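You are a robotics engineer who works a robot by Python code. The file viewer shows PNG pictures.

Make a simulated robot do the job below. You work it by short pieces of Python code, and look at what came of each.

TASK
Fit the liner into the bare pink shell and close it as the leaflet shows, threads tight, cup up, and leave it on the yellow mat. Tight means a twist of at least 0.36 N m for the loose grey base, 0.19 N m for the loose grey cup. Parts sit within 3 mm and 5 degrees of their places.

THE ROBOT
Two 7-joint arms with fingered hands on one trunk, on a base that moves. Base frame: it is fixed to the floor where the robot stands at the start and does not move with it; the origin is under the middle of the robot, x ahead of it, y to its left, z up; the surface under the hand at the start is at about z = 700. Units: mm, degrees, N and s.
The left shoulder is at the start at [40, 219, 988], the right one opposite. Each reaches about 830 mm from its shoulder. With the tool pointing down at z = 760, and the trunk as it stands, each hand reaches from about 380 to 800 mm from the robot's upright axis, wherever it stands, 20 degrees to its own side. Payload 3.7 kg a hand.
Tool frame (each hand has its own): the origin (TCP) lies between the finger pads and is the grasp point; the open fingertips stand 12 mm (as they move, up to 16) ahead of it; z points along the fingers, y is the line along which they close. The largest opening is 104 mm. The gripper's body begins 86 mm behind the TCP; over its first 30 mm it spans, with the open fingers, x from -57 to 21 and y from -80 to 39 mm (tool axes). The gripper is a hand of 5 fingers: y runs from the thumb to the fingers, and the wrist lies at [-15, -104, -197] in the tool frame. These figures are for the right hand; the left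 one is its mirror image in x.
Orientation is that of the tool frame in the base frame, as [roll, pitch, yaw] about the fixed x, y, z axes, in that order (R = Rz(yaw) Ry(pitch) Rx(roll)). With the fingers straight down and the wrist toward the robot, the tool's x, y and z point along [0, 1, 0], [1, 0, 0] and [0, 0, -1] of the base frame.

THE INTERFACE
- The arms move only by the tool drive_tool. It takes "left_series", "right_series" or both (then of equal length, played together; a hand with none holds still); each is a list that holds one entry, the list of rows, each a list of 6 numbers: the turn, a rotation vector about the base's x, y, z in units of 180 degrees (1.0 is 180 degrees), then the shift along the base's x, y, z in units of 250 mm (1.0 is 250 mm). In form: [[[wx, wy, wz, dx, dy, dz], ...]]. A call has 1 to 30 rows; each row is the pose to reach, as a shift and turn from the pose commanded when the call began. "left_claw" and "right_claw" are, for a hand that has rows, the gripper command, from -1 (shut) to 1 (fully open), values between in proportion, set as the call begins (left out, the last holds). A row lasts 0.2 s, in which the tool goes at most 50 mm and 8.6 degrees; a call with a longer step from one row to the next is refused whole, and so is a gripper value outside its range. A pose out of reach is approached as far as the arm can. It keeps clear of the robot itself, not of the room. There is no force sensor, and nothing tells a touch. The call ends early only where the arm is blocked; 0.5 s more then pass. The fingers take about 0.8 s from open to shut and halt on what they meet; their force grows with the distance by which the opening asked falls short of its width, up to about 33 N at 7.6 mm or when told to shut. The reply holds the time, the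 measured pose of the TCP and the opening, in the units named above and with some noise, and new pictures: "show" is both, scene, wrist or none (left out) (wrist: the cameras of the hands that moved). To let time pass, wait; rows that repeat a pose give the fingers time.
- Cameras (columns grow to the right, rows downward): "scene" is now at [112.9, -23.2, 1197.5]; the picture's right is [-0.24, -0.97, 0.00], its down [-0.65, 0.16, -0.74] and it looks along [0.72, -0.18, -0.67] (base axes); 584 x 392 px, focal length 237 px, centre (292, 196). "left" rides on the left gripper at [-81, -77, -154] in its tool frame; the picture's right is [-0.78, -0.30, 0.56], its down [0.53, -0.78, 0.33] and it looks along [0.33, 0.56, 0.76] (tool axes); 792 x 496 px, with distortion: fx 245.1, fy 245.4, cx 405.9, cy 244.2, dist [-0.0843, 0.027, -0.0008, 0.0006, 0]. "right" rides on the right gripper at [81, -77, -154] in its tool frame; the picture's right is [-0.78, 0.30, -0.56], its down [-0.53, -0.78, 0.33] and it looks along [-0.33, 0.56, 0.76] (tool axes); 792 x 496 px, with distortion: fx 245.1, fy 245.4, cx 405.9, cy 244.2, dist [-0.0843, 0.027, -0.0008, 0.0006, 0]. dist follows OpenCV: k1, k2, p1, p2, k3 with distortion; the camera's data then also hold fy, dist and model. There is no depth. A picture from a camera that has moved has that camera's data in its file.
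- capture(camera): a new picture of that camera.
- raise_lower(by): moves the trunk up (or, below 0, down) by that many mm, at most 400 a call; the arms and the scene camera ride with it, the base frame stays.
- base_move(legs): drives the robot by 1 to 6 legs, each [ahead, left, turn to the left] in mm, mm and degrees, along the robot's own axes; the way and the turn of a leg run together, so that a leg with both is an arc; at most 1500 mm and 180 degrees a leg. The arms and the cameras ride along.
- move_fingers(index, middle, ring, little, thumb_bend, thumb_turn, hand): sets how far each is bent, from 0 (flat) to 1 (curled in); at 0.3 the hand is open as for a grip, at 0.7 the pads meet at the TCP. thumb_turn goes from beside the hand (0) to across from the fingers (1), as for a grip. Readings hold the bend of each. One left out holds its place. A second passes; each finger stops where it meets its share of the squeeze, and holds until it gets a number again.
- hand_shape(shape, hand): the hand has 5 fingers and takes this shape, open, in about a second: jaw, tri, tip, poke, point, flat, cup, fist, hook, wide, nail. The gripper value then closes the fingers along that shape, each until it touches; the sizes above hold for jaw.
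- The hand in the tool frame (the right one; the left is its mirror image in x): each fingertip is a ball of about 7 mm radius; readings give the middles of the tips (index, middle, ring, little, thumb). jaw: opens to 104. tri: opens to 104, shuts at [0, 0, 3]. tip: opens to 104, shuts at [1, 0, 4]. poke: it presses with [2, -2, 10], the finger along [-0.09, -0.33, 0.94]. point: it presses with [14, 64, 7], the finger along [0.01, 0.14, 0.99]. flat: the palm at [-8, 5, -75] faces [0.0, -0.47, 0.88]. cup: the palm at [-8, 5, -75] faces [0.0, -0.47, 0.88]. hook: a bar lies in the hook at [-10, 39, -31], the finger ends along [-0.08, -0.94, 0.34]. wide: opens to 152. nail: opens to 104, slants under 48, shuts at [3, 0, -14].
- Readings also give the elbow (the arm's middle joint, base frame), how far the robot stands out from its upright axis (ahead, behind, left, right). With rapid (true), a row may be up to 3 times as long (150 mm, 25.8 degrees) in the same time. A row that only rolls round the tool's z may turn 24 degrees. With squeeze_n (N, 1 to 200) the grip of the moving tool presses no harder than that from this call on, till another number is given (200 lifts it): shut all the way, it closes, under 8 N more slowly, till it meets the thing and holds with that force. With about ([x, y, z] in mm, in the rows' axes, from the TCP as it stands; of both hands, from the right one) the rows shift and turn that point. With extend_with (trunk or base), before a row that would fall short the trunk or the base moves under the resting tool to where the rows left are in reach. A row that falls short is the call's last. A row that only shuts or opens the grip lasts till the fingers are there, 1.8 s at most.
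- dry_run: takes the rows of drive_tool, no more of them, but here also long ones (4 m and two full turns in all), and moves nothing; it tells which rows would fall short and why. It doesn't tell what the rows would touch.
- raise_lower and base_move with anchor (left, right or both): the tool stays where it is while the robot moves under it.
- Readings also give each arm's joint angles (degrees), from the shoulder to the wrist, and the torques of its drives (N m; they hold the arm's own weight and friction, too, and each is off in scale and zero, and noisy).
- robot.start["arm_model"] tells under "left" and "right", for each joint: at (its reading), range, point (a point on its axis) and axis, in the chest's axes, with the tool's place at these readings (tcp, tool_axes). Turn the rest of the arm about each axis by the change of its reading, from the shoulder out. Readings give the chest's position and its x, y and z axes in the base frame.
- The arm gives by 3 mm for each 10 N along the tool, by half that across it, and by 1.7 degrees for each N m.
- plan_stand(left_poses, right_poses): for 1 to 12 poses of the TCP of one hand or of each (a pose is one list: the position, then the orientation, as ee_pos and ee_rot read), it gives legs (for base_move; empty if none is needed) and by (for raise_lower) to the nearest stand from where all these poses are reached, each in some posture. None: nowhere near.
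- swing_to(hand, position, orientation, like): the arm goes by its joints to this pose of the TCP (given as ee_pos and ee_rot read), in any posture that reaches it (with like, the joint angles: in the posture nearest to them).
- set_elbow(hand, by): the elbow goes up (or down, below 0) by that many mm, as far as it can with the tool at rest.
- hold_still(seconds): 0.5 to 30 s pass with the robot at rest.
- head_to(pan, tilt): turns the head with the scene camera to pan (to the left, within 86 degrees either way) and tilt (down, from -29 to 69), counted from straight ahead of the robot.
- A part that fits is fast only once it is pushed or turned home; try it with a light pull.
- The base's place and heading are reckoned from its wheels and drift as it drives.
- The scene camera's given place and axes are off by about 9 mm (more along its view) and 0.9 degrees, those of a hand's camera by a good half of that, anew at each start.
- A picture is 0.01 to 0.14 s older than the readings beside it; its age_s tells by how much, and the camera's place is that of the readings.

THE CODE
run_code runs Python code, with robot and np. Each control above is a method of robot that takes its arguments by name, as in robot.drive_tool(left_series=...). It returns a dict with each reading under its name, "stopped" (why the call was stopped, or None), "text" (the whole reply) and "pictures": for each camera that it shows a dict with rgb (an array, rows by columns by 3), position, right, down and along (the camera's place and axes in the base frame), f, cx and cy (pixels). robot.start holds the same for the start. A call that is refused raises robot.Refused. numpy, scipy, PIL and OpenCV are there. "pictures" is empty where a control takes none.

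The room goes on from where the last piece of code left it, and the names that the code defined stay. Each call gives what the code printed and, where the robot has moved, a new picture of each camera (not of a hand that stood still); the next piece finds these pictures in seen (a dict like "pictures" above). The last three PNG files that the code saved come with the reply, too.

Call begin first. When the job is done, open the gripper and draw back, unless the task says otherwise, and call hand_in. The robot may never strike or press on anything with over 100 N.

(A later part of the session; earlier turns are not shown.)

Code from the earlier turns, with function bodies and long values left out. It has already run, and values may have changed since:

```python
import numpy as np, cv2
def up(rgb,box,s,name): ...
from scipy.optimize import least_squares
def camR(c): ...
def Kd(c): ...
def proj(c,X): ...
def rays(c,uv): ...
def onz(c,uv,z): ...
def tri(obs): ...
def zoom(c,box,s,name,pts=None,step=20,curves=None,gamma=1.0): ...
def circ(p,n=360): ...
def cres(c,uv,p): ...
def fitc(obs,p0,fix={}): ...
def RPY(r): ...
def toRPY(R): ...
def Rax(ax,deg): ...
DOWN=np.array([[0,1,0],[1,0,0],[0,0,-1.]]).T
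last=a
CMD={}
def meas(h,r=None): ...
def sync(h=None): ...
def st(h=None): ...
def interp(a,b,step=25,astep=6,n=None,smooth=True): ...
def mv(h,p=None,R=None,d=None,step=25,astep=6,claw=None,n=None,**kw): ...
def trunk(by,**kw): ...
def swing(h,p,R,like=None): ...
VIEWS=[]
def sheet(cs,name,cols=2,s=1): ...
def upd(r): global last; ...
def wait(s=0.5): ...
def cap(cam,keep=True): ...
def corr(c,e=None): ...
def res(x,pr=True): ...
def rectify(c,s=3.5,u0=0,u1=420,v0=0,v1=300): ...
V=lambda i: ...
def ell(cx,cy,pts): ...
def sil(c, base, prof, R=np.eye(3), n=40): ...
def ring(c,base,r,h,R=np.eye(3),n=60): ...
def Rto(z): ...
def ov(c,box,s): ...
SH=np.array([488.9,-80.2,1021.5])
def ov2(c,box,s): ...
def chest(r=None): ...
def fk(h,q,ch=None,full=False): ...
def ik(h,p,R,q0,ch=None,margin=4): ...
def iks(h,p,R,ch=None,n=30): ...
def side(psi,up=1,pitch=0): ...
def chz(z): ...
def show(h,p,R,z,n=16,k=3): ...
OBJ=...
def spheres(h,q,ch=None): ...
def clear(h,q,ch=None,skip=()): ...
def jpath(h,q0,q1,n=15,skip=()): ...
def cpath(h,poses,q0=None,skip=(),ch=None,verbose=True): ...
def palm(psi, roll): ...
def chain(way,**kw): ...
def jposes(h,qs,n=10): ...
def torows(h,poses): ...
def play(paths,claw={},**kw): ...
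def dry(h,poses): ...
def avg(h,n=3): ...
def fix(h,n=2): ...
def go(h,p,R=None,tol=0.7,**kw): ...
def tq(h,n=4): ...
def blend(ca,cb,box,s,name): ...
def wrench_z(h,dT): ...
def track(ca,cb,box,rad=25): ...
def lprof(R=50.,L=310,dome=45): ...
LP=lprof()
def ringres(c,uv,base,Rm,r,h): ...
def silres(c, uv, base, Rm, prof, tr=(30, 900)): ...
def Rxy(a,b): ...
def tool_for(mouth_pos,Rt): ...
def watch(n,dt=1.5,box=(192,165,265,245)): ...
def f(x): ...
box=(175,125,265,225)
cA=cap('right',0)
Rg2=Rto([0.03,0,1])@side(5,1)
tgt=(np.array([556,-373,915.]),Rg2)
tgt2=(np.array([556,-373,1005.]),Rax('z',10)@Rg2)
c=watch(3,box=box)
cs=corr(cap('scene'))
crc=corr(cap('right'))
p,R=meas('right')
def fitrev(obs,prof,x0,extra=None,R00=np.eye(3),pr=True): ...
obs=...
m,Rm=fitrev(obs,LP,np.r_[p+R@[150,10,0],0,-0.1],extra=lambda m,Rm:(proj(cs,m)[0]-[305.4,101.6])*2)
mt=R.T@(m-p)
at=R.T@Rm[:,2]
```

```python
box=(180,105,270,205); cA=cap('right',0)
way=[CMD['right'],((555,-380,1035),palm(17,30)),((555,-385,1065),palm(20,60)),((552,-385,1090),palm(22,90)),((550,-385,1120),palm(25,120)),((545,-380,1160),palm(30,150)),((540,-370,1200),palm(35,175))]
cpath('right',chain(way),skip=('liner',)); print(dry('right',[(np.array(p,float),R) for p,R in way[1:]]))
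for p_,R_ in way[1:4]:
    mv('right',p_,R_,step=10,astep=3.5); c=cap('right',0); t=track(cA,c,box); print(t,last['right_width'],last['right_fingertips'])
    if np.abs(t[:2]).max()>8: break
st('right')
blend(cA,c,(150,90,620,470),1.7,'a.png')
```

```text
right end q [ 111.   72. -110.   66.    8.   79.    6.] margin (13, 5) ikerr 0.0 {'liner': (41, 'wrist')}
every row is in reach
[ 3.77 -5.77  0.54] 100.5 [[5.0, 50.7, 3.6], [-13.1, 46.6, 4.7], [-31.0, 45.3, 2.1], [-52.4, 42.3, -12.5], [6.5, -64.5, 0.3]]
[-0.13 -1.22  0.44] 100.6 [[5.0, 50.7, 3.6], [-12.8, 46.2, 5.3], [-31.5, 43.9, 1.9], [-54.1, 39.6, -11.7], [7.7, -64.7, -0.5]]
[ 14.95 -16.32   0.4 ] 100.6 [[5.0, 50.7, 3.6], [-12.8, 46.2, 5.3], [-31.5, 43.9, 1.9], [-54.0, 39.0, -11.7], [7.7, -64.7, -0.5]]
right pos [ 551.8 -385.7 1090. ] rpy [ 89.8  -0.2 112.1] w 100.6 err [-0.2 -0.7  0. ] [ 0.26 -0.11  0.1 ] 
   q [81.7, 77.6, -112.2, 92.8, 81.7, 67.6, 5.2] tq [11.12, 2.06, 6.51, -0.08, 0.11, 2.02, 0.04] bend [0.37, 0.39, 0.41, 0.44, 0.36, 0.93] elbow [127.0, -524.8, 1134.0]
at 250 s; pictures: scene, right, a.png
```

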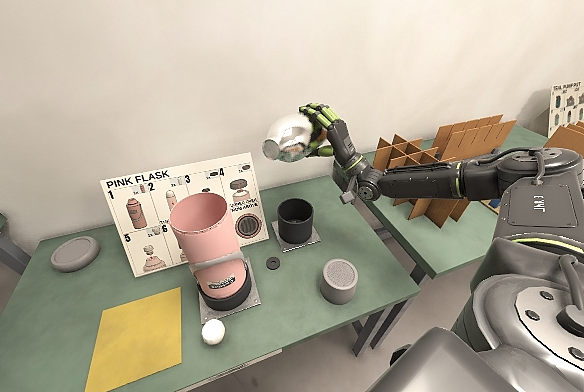

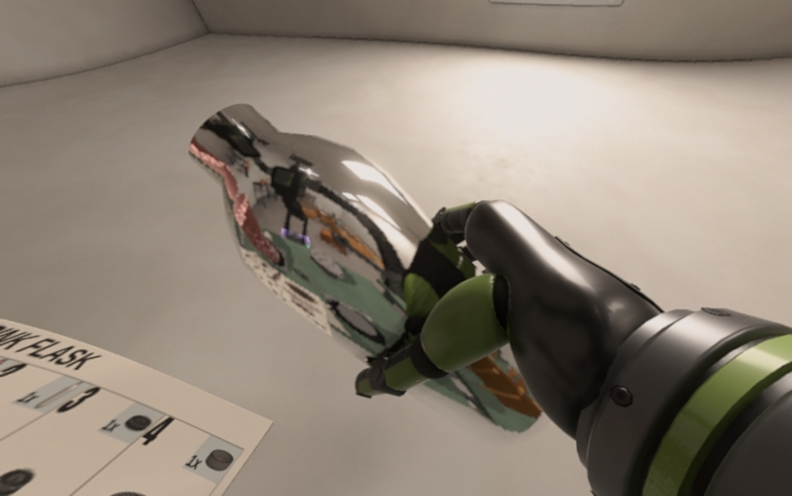

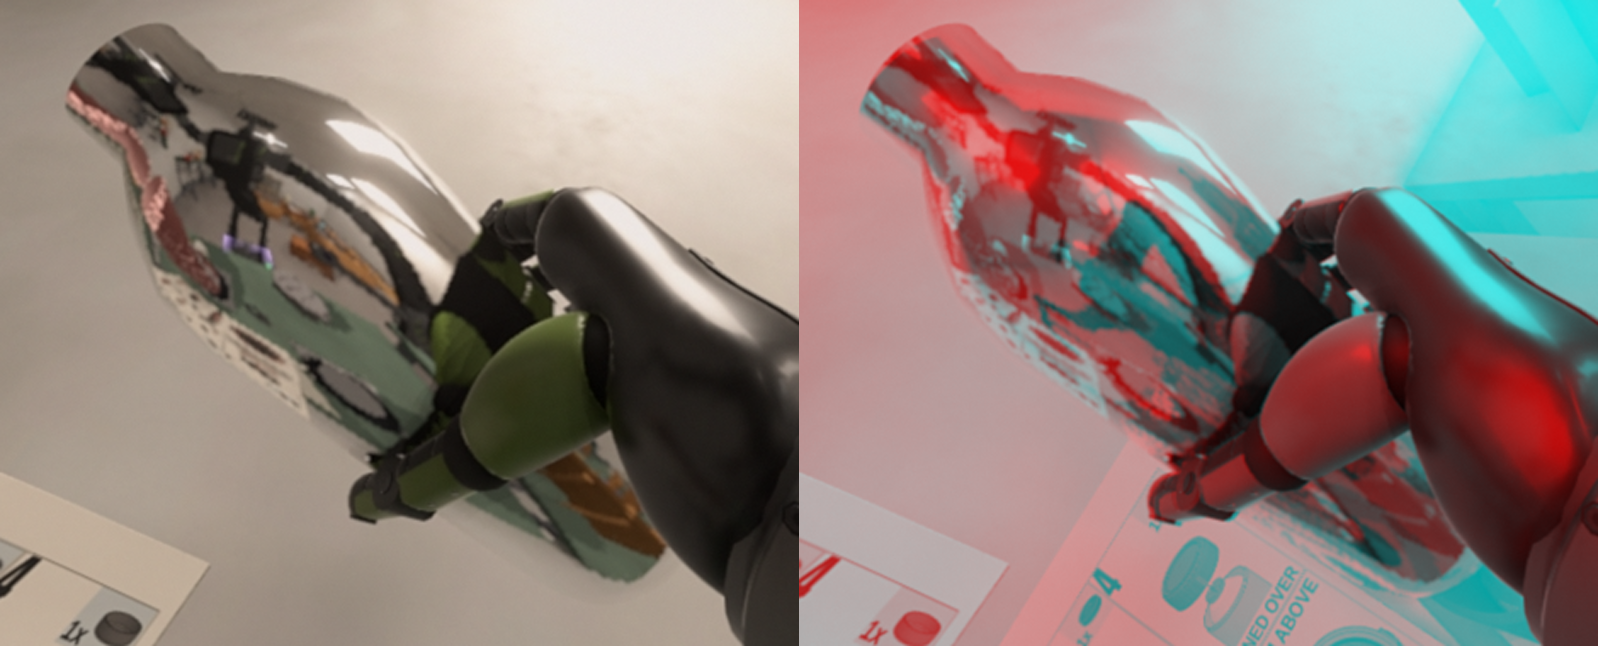

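```python
for p_,R_ in way[4:]:
    mv('right',p_,R_,step=10,astep=3.5); print(last['right_width'],last['right_fingertips'])
    if last['right_fingertips'][4][0]>14: break
wait(1); st('right')
r=upd(robot.head_to(pan=-30,tilt=25))
cs=corr(cap('scene')); crc=corr(cap('right'))
zoom(cs,(230,90,420,300),5,'a.png',step=10)
zoom(crc,(160,70,600,470),3,'b.png')
```

```text
100.6 [[5.0, 50.7, 3.6], [-12.3, 45.6, 5.0], [-31.5, 43.9, 1.9], [-54.0, 39.3, -10.5], [8.1, -64.3, 0.4]]
100.6 [[5.0, 50.7, 3.6], [-12.3, 45.6, 5.0], [-31.5, 43.9, 1.9], [-54.0, 39.3, -10.5], [8.1, -64.3, 0.4]]
100.6 [[5.0, 50.7, 3.6], [-12.6, 46.1, 4.5], [-31.5, 43.9, 1.9], [-54.0, 39.3, -10.5], [8.1, -64.3, 0.4]]
right pos [ 540.  -370.9 1199.2] rpy [ 88.8  84.8 124.2] w 100.6 err [ 0.  -0.9 -0.8] [0.23 0.03 0.4 ] 
   q [109.1, 72.5, -107.6, 66.6, 7.6, 78.7, 6.3] tq [13.22, -5.1, 6.37, -1.17, 1.54, -0.21, -0.11] bend [0.37, 0.39, 0.41, 0.45, 0.36, 0.93] elbow [149.7, -516.4, 1187.8]
at 260 s; pictures: scene, right, a.png, b.png
```

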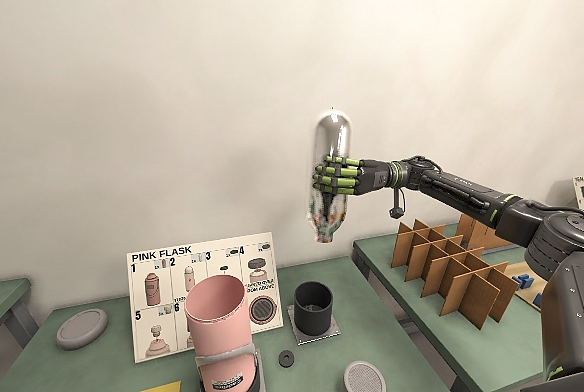

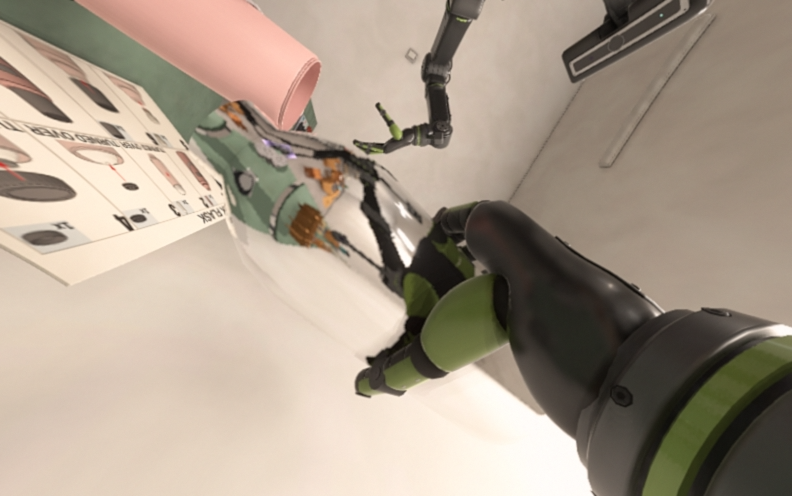

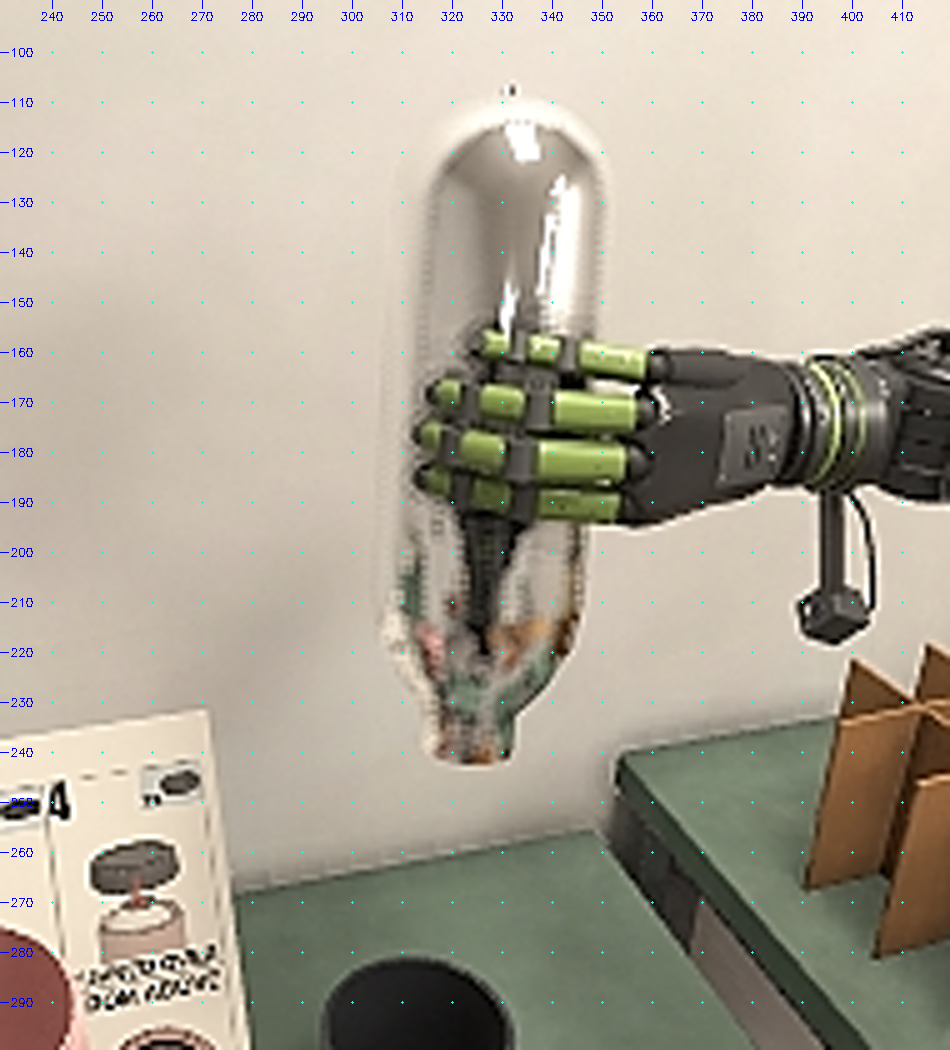

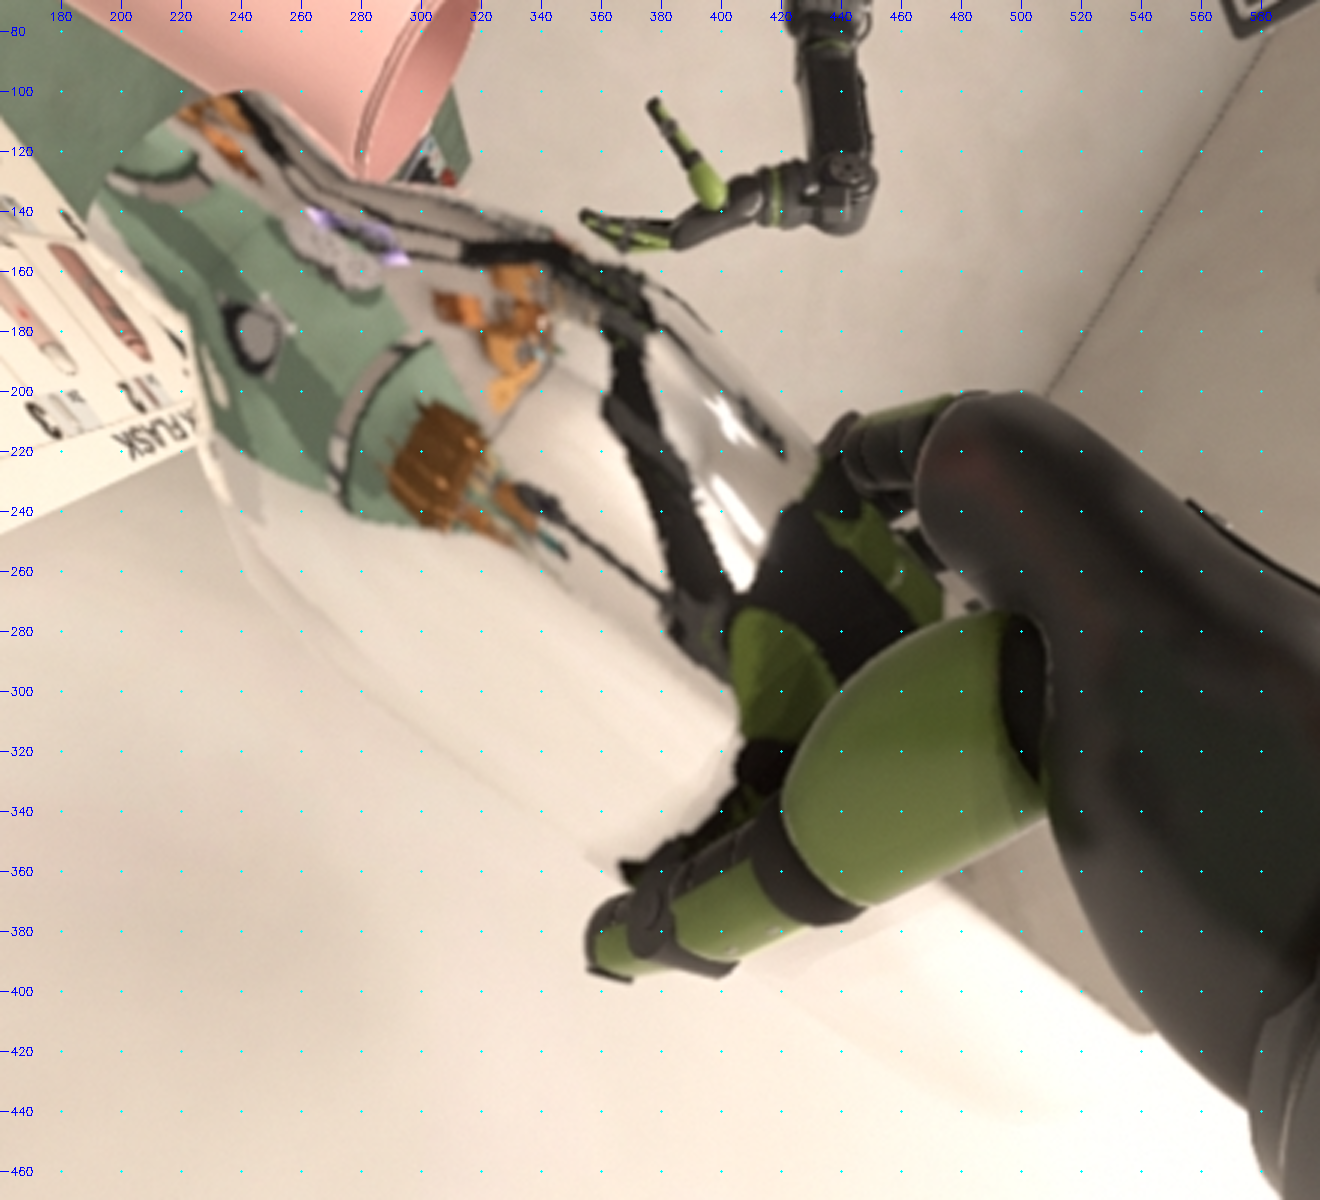

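```python
p,R=meas('right')
# rough pose from the scene picture, assuming the axis still passes the same point of the hand
g0=p+R@np.array([0,-9.5,-6.])
def f(x):
    a=np.array([x[0],x[1],1]);a/=np.linalg.norm(a); m=g0-a*x[2]
    return np.r_[proj(cs,m+a*315)[0]-[331.7,107],proj(cs,m)[0]-[324.2,240],silres(crc,[(190,141),(200,123),(220,107),(240,100),(300,131),(340,145),(237,245),(300,310),(360,357),(500,437)],m,Rto(-a),LP)]
r=least_squares(f,[0,0,150],x_scale=[.01,.01,1],diff_step=1e-3,loss='soft_l1'); print(r.x,r.fun)
a=np.r_[r.x[:2],1];a/=np.linalg.norm(a); mt=R.T@(g0-a*r.x[2]-p); at=-R.T@a; print(mt,at)
Rv=Rax('z',5)@Rto(a).T@R
pv=tool_for([489.5,-80.3,1068],Rv); print(pv,toRPY(Rv))
cpath('right',interp(CMD['right'],(pv+[0,0,5],Rv))+interp((pv,Rv),(pv-[0,0,160],Rv)),skip=('liner','shell'))
CT={h:np.array([[-0.78,-0.30*s,0.56*s],[0.53*s,-0.78,0.33],[0.33*s,0.56,0.76]]).T for h,s in(('left',1),('right',-1))}
CP={'left':np.array([-81,-77,-154.]),'right':np.array([81,-77,-154.])}
def fakecam(h,p,R):
    M=R@CT[h]; d=dict(VIEWS[7]); d.update(position=np.array(p)+R@CP[h],right=M[:,0],down=M[:,1],along=M[:,2]); return d
for pl,Rl_ in [((470,160,1200),Rax('z',-60)@Rax('y',-45)@DOWN),((500,150,1220),Rax('z',-75)@Rax('y',-55)@DOWN),((520,180,1220),Rax('z',-50)@Rax('y',-55)@DOWN)]:
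    c=fakecam('left',pl,Rl_); print(np.round(c['position']),proj(c,[[490,-80,1021],[490,-80,1068],[490,-80,1380]]).ravel())
    cpath('left',interp(CMD['left'],(np.array(pl,float),Rl_)))
```

```text
[  0.22  -0.16 154.53] [-0.7   0.48 -0.25 -1.39 -0.96 -0.74 -0.74 -0.74  2.67 -0.2   0.61 -1.54 -0.16 -3.15]
[151.89  15.62 -19.31] [ 0.98  0.16 -0.09]
[ 487.96  -69.22 1221.5 ] [-62.08  79.4  -21.44]
right end q [ 82.  61. -96. 112.   9.  27. -31.] margin (30, 4) ikerr 0.001 {'shell': (60, 'wrist'), 'liner': (66, 'fore')}
[ 318.  261. 1254.] [547.93 276.63 533.3  253.83 413.99  78.78]
left end q [ 92.  73. -72. 112. 136. -33. -36.] margin (26, 4) ikerr 0.001 {}
[ 378.  294. 1245.] [552.7  324.33 536.6  299.69 422.97 132.78]
left end q [ 79.  60. -59.  93. 157. -48. -62.] margin (7, 5) ikerr 0.001 {}
[ 348.  258. 1245.] [652.68 297.02 632.52 266.23 492.07  62.06]
left end q [ 85.  72. -68. 109. 134. -20. -37.] margin (27, 4) ikerr 0.001 {}
at 260 s; pictures: none, as the robot has not moved
```

```python
fix('right')
mv('right',(540,-370,1226),Rv,step=10,astep=3)
go('right',pv,Rv,step=14)
mv('left',(470,160,1200),Rax('z',-60)@Rax('y',-45)@DOWN)
r=upd(robot.head_to(pan=-10,tilt=20)); wait(1); st()
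cs=corr(cap('scene')); crc=corr(cap('right')); clc=corr(cap('left')); p,R=meas('right')
m=p+R@mt; Rm=Rto(R@at)
def ovl(c,box,s,name=None,step=20): return zoom(c,box,s,name,step=step,curves=[sil(c,m,LP,Rm),ring(c,m,23,0,Rm,30),ring(c,SH,57,0)],pts=proj(c,[m-Rm[:,2]*315]))
ovl(cs,(220,50,380,330),4.5,'a.png',10); ovl(clc,(350,40,640,360),4,'b.png'); ovl(crc,(100,20,600,470),2.6,'c.png');
```

```text
left pos [ 468.7  159.5 1201.2] rpy [134.8   0.2  29.9] w 103.7 err [-1.3 -0.5  1.2] [-0.27  0.07 -0.1 ] 
   q [89.1, 72.8, -68.0, 112.2, 134.7, -33.3, -34.4] tq [8.29, 0.36, 6.75, 0.7, 0.36, 1.24, -0.01] bend [0.3, 0.3, 0.3, 0.3, 0.3, 0.97] elbow [150.3, 515.8, 1163.3]
right pos [ 489.4  -68.4 1220.7] rpy [-61.9  79.2 -21.2] w 100.7 err [ 1.44  0.82 -0.8 ] [-0.04 -0.2   0.07] 
   q [111.6, 61.0, -101.9, 112.0, 3.6, 27.7, -1.8] tq [13.39, -2.76, 6.75, -1.83, 0.76, -0.48, -0.06] bend [0.37, 0.39, 0.41, 0.45, 0.36, 0.93] elbow [201.2, -486.0, 1220.4]
at 278 s; pictures: scene, right, left, a.png, b.png, c.png
```

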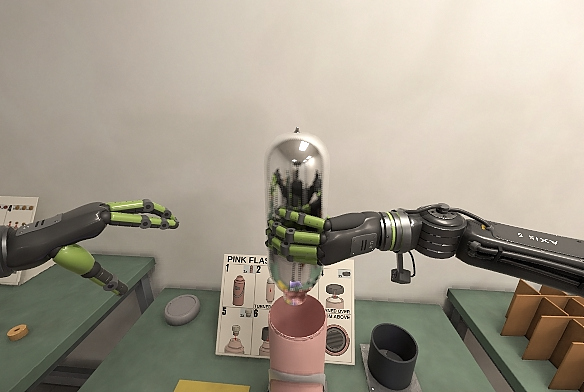

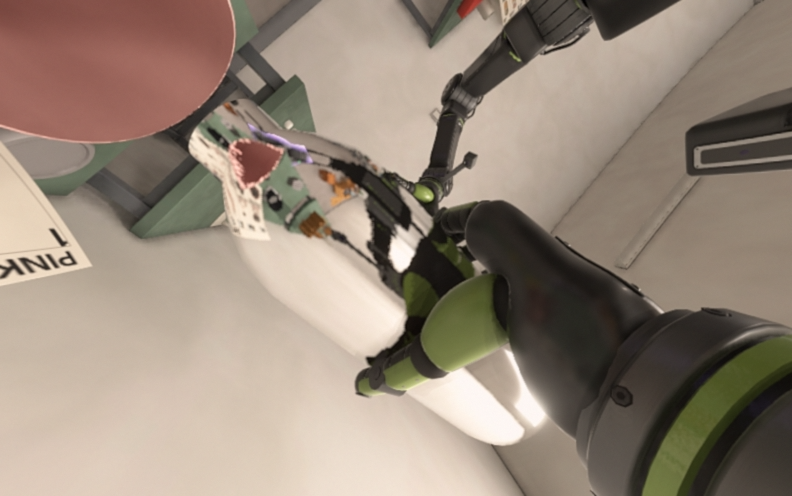

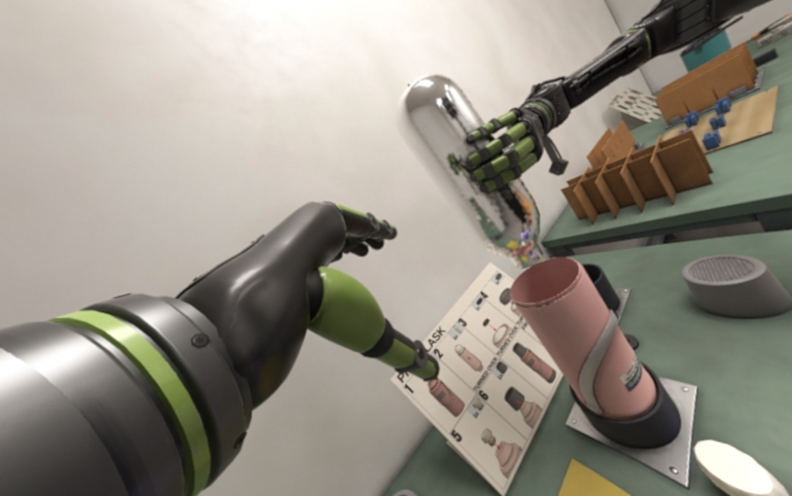

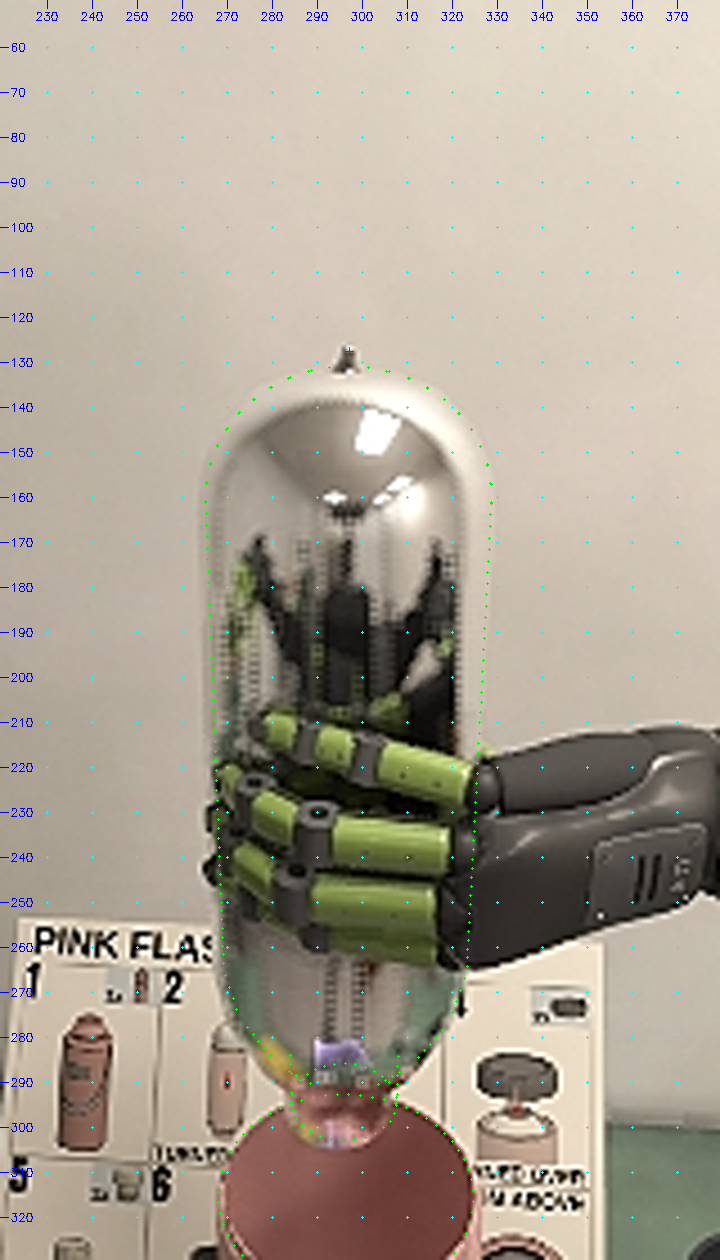

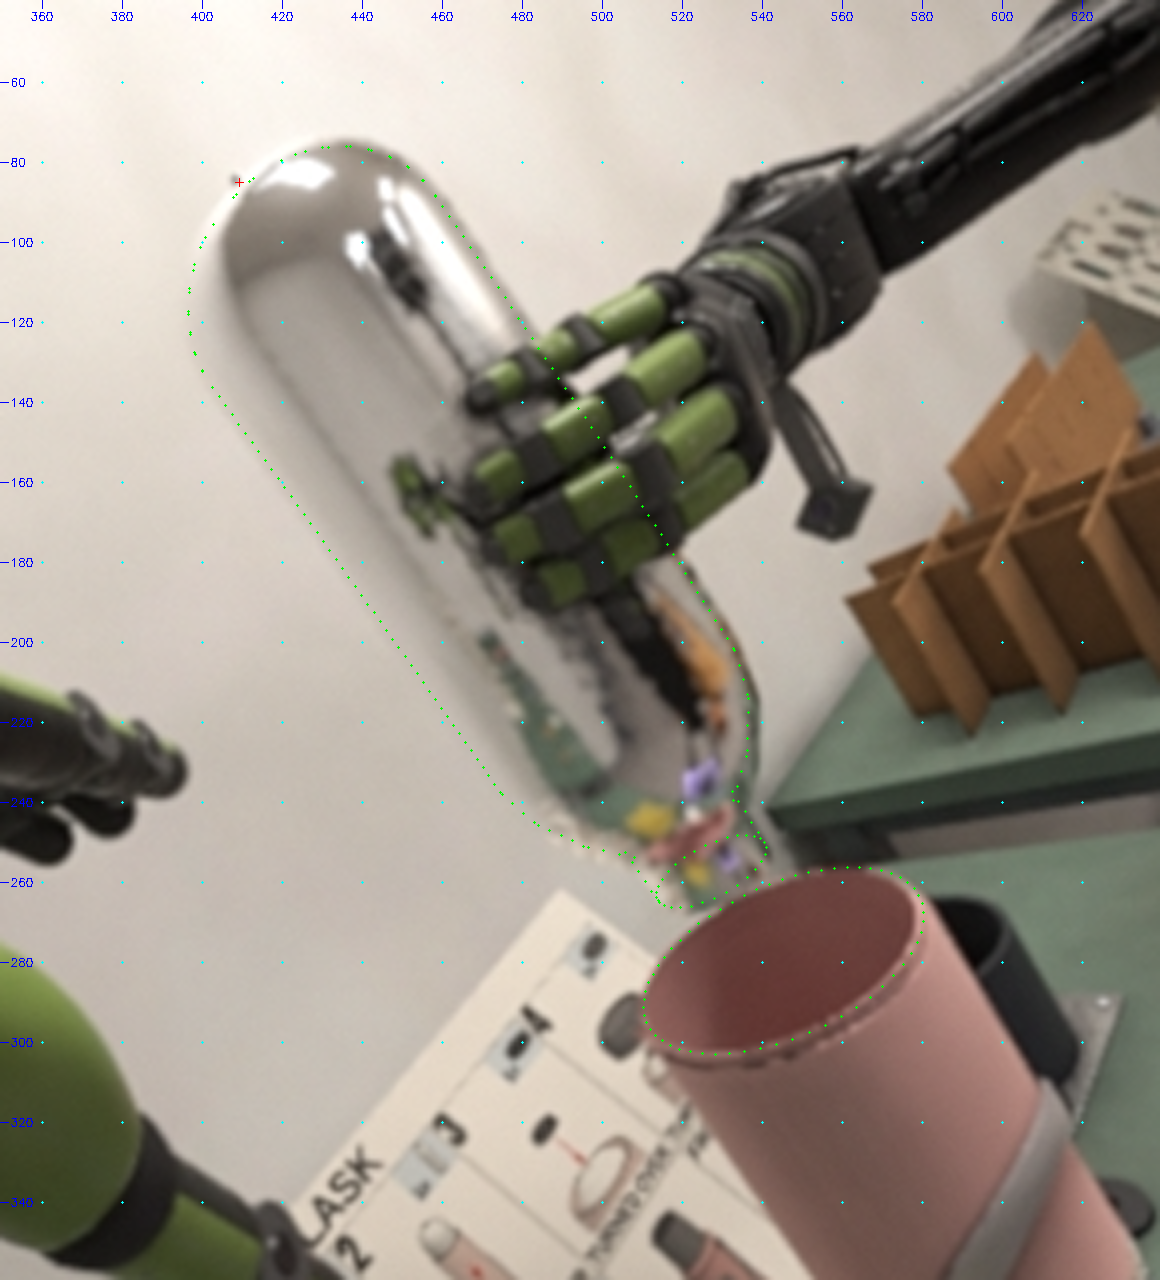

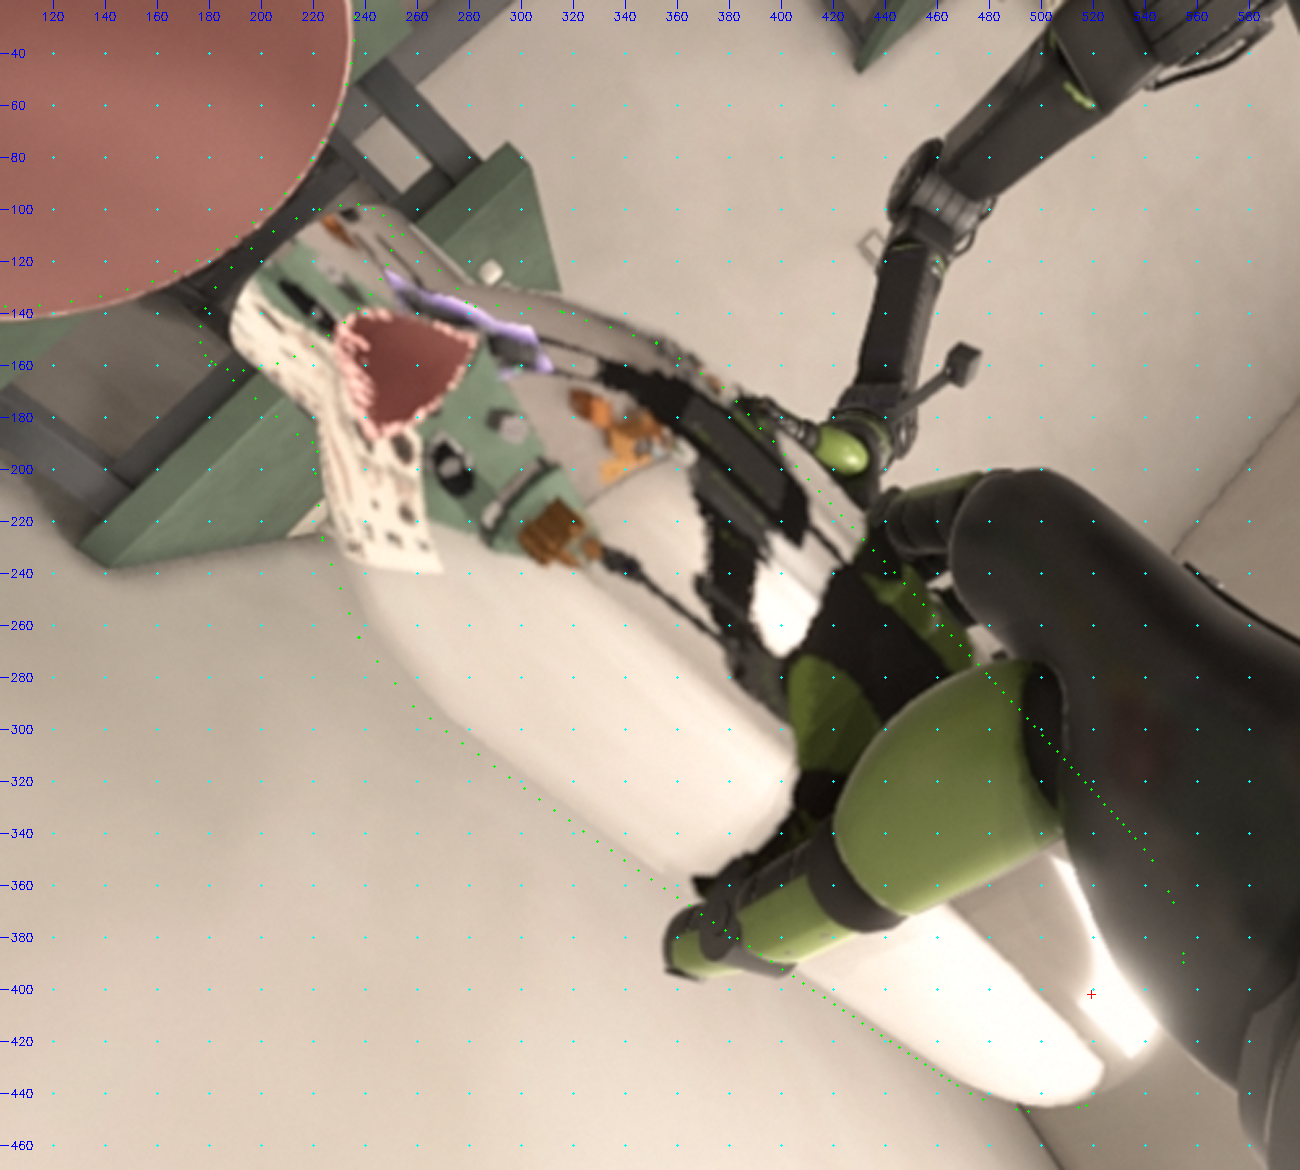

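```python
FL=Rax('x',180)
obs=[(crc,[(188,146),(196,125),(215,106),(238,98.5),(255,103),(310,134),(350,150),(380,168),(234,237),(265,291),(330,338),(420,403),(470,435),(500,445)],0.7),
     (cs,[(264.3,160),(265,190),(329.5,162),(328,185),(325,143),(310,133),(268,270),(321.5,275),(284,293),(296,304.3),(308.5,296)],1),
     (clc,[(436,74.5),(452,81),(466,97),(481,121),(524,183),(535,203),(539.5,222),(397.5,115),(420,158),(482,246),(495,252.5)],1)]
def ex(m,Rm): 
    t=m-Rm[:,2]*317; return np.r_[proj(cs,t)[0]-[296.8,126.8],proj(clc,t)[0]-[408,84]]*1.5
m,Rm=fitrev(obs,LP,np.r_[p+R@mt,0,0],extra=ex,R00=FL)
print(m,Rm[:,2],m-Rm[:,2]*317)
mt=R.T@(m-p); at=R.T@Rm[:,2]; print(mt,at)
print(fitc([(cs,[(268.5,315),(280,298),(312,297),(324.5,313)]),(clc,[(511,291),(520,275),(545,259),(565,256),(580,267),(570,285),(545,299),(522,302)]),(crc,[(110,142),(150,135),(190,114),(220,81),(235,30)])],[490,-80,1021,57]))
```

```text
res [-1.2 -1.  -0.7 -0.9 -0.3  0.4 -1.3 -1.  -0.3  0.5 -0.   0.4 -0.4 -0.2  1.   1.6  1.3  0.9  2.9  0.8  3.7  2.1 -0.2  0.2  1.9  0.9 -0.5  0.5 -0.9  1.2 -0.2
  2.  -0.7 -1.1  3.5  3.5  0.2 -0.8  1.1 -1. ]
[ 488.31  -78.51 1067.24] [-0.  0. -1.] [ 489.25  -78.85 1384.24]
[151.24  18.45 -20.98] [ 0.98  0.17 -0.09]
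(array([ 490.92,  -80.64, 1022.57,   57.06]), np.float64(1.0315249719584563))
at 278 s; pictures: none, as the robot has not moved
```

```python
fix('right'); Rv=Rto(-Rm[:,2]).T@R
go('right',tool_for([490,-80.5,1060],Rv),Rv,step=4); c0=cap('left',0)
for z in (1000,960,935,918):
    mv('right',tool_for([490,-80.5,z],Rv),Rv,step=5); wait(0.5); st('right'); c=cap('left',0); print(track(c0,c,(570,300,650,420)))
cs=corr(cap('scene')); clc=corr(cap('left')); p,R=meas('right'); m=p+R@mt; Rm=Rto(R@at)
ovl(cs,(220,150,420,390),4.5,'a.png',10); ovl(clc,(420,140,700,420),4,'b.png');
```

```text
right pos [ 489.1  -71.3 1154.2] rpy [-61.3  78.9 -20.7] w 100.7 err [-1.53 -1.07  0.75] [ 0.06 -0.15 -0.09] 
   q [98.0, 62.5, -98.2, 113.5, 4.4, 26.9, -13.5] tq [14.33, -1.21, 6.69, -0.63, 0.69, 0.06, -0.1] bend [0.37, 0.39, 0.41, 0.45, 0.36, 0.93] elbow [203.4, -492.9, 1181.3]
[0.01 0.02 1.  ]
right pos [ 490.   -71.5 1112.8] rpy [-61.3  78.9 -20.7] w 100.7 err [-0.63 -1.27 -0.65] [ 0.06 -0.15 -0.09] 
   q [90.0, 62.4, -96.0, 113.1, 5.1, 26.9, -20.3] tq [13.87, -0.82, 7.21, 0.63, 0.71, 0.3, -0.05] bend [0.37, 0.39, 0.41, 0.45, 0.36, 0.93] elbow [205.8, -492.0, 1159.2]
[-0.01  0.04  1.  ]
right pos [ 489.1  -70.4 1089.1] rpy [-61.2  78.9 -20.5] w 100.7 err [-1.53 -0.17  0.65] [ 0.08 -0.16  0.01] 
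   q [85.2, 62.2, -94.7, 112.7, 5.5, 27.2, -24.3] tq [13.27, 0.84, 6.58, 1.11, 0.66, 0.48, -0.14] bend [0.37, 0.39, 0.41, 0.45, 0.36, 0.93] elbow [202.5, -490.6, 1143.3]
[ 0.04 -0.    0.99]
right pos [ 490.2  -69.7 1071.7] rpy [-61.5  78.9 -21. ] w 100.7 err [-0.43  0.53  0.25] [ 0.02 -0.14 -0.19] 
   q [82.0, 61.6, -94.9, 111.7, 7.2, 27.6, -29.0] tq [14.33, 0.5, 6.91, 1.74, 0.75, 0.77, -0.08] bend [0.37, 0.39, 0.41, 0.45, 0.36, 0.93] elbow [206.0, -489.7, 1140.1]
[ 0.37 -0.19  0.98]
at 293 s; pictures: scene, right, a.png, b.png
```

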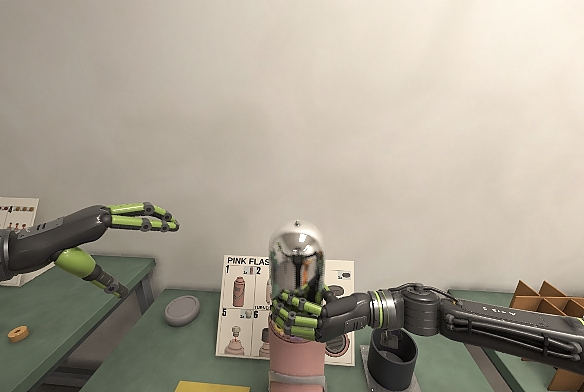

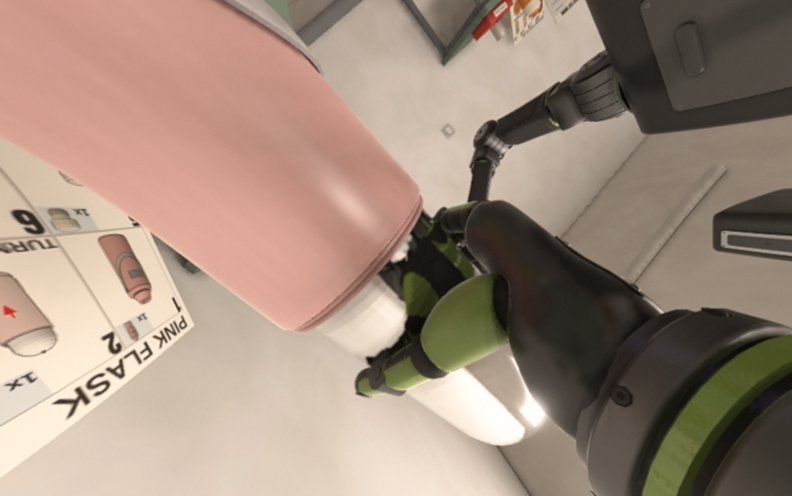

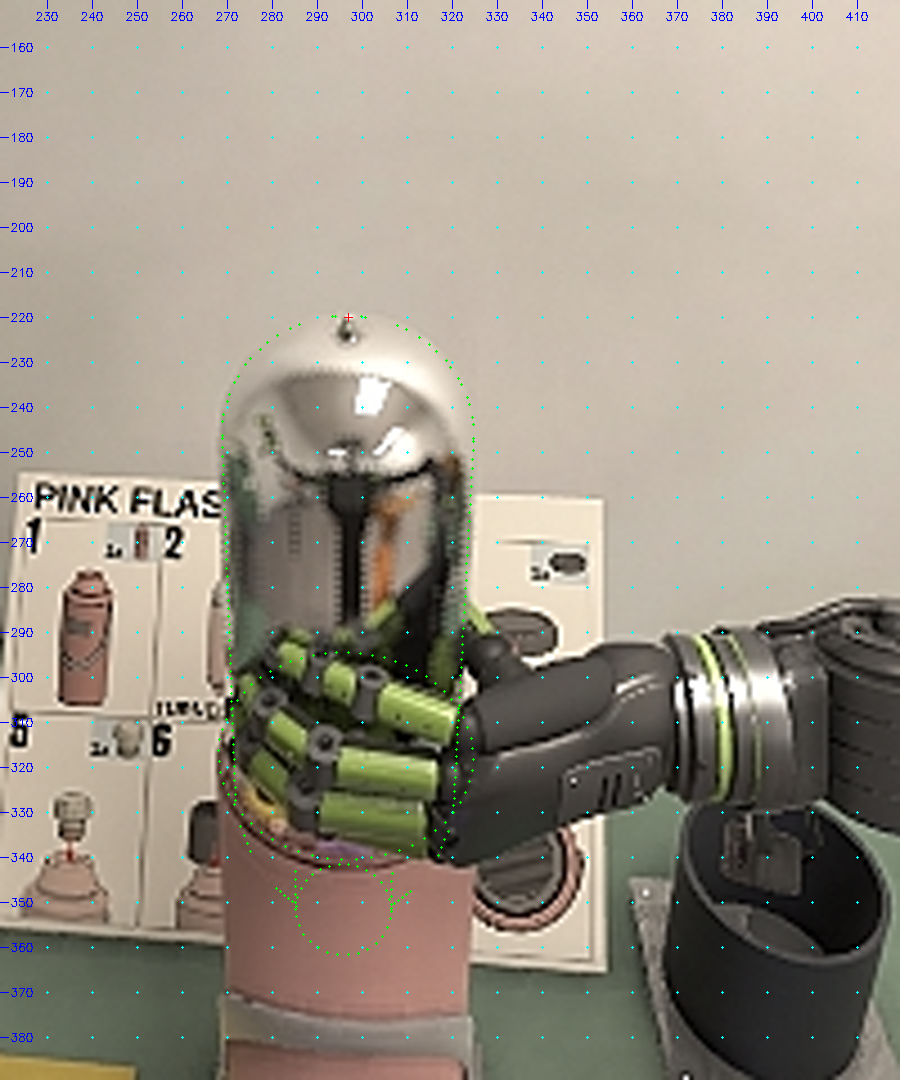

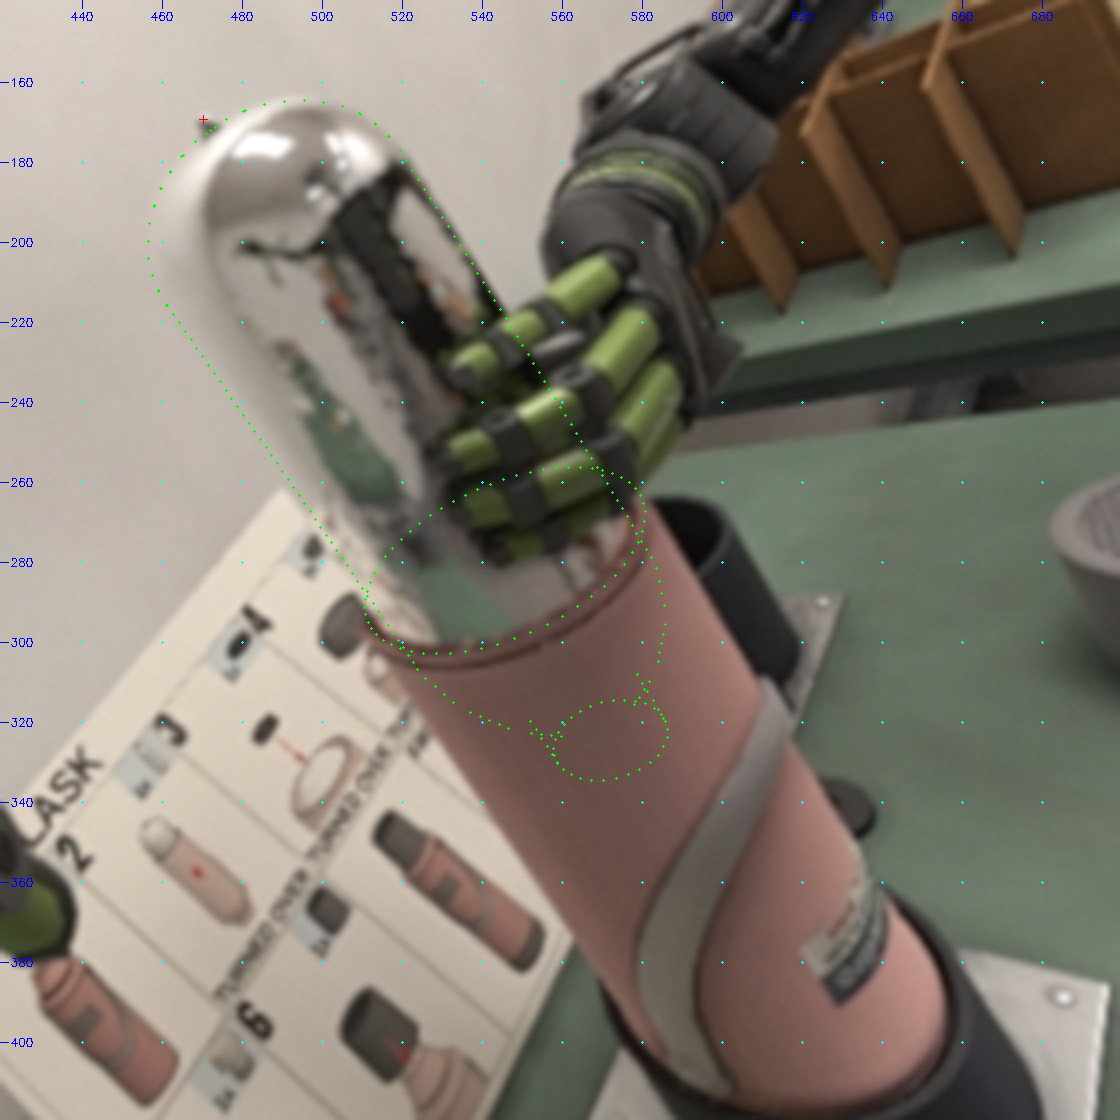

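```python
OBJ['liner']=(490,-80,52,700,1236); OBJ['lholder']=(553,-366,60,700,810)
pip=tri([(cs,(296.7,221.3)),(clc,(470.6,170.3))]); print(pip, m-Rm[:,2]*317)
for yaw in (-40,-60,-75):
    Re=Rax('z',yaw)@DOWN
    way=[CMD['left'],((480,80,1300),Rax('z',yaw)@Rax('y',-25)@DOWN),((490,-75,1275),Re),((490,-75,1180),Re)]
    cpath('left',chain(way),skip=('liner','shell')); print(dry('left',[(np.array(p,float),R) for p,R in way[1:]]))
```

```text
(array([ 489.18,  -79.49, 1231.43]), [array([-0.1, -0.2]), array([0.2, 0.1])]) [ 489.14  -80.04 1235.24]
left end q [121.  13. -93.  82. 100. -67.  34.] margin (31, 2) ikerr 0.001 {'liner': (49, 'wrist')}
every row is in reach
left end q [117.  14. -90.  77. 111. -65.   6.] margin (30, 2) ikerr 0.0 {'liner': (49, 'wrist')}
every row is in reach
left end q [114.  12. -87.  70. 119. -69. -14.] margin (28, 2) ikerr 0.0 {'liner': (49, 'wrist')}
every row is in reach
at 293 s; pictures: scene
```

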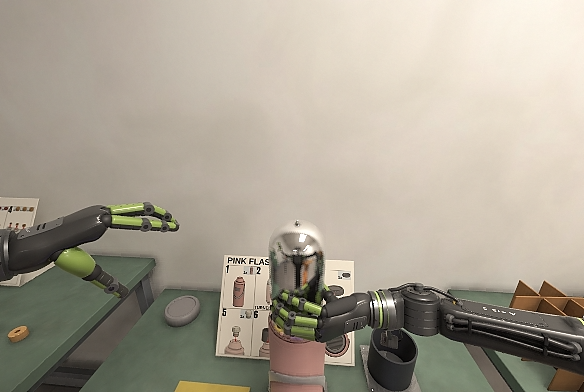

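```python
upd(robot.hand_shape(shape='wide',hand='left'))
Re=Rax('z',-60)@DOWN; AX=np.array([489.2,-79.7,0])
pe=lambda z:AX+np.array([0,0,z])-Re@np.array([6,-2,0.])
fix('left')
play({'left':chain([CMD['left'],((480,80,1300),Rax('z',-60)@Rax('y',-25)@DOWN),(pe(1280),Re)],step=18,astep=4)})
go('left',pe(1270),Re,step=8); 
clc=corr(cap('left')); ovl(clc,(300,150,640,450),3.5,'b.png')
go('left',pe(1205),Re,step=6); st()
cs=corr(cap('scene')); clc=corr(cap('left'))
ovl(cs,(200,110,400,350),4.5,'a.png',10); ovl(clc,(280,130,640,470),3.2,'c.png');
```

```text
left pos [ 484.9  -84.3 1204.6] rpy [-179.9    0.1   29.8] w 152.1 err [-0.05 -0.05  0.  ] [0. 0. 0.] 
   q [119.5, 12.0, -87.6, 74.2, 112.1, -68.5, 6.4] tq [13.62, 1.59, 5.68, -0.99, -0.1, 1.12, -0.08] bend [0.15, 0.16, 0.13, 0.01, 0.0, 1.0] elbow [313.9, 264.9, 1319.3]
right pos [ 489.7  -72.1 1072.1] rpy [-61.1  78.9 -20.5] w 100.7 err [-0.93 -1.87  0.65] [ 0.1  -0.17 -0.09] 
   q [82.3, 61.7, -94.9, 112.0, 7.2, 27.4, -28.8] tq [13.58, 0.94, 6.64, 0.9, 0.68, 0.73, -0.14] bend [0.37, 0.39, 0.41, 0.45, 0.36, 0.93] elbow [207.9, -488.7, 1142.3]
at 308 s; pictures: scene, left, b.png, a.png, c.png
```

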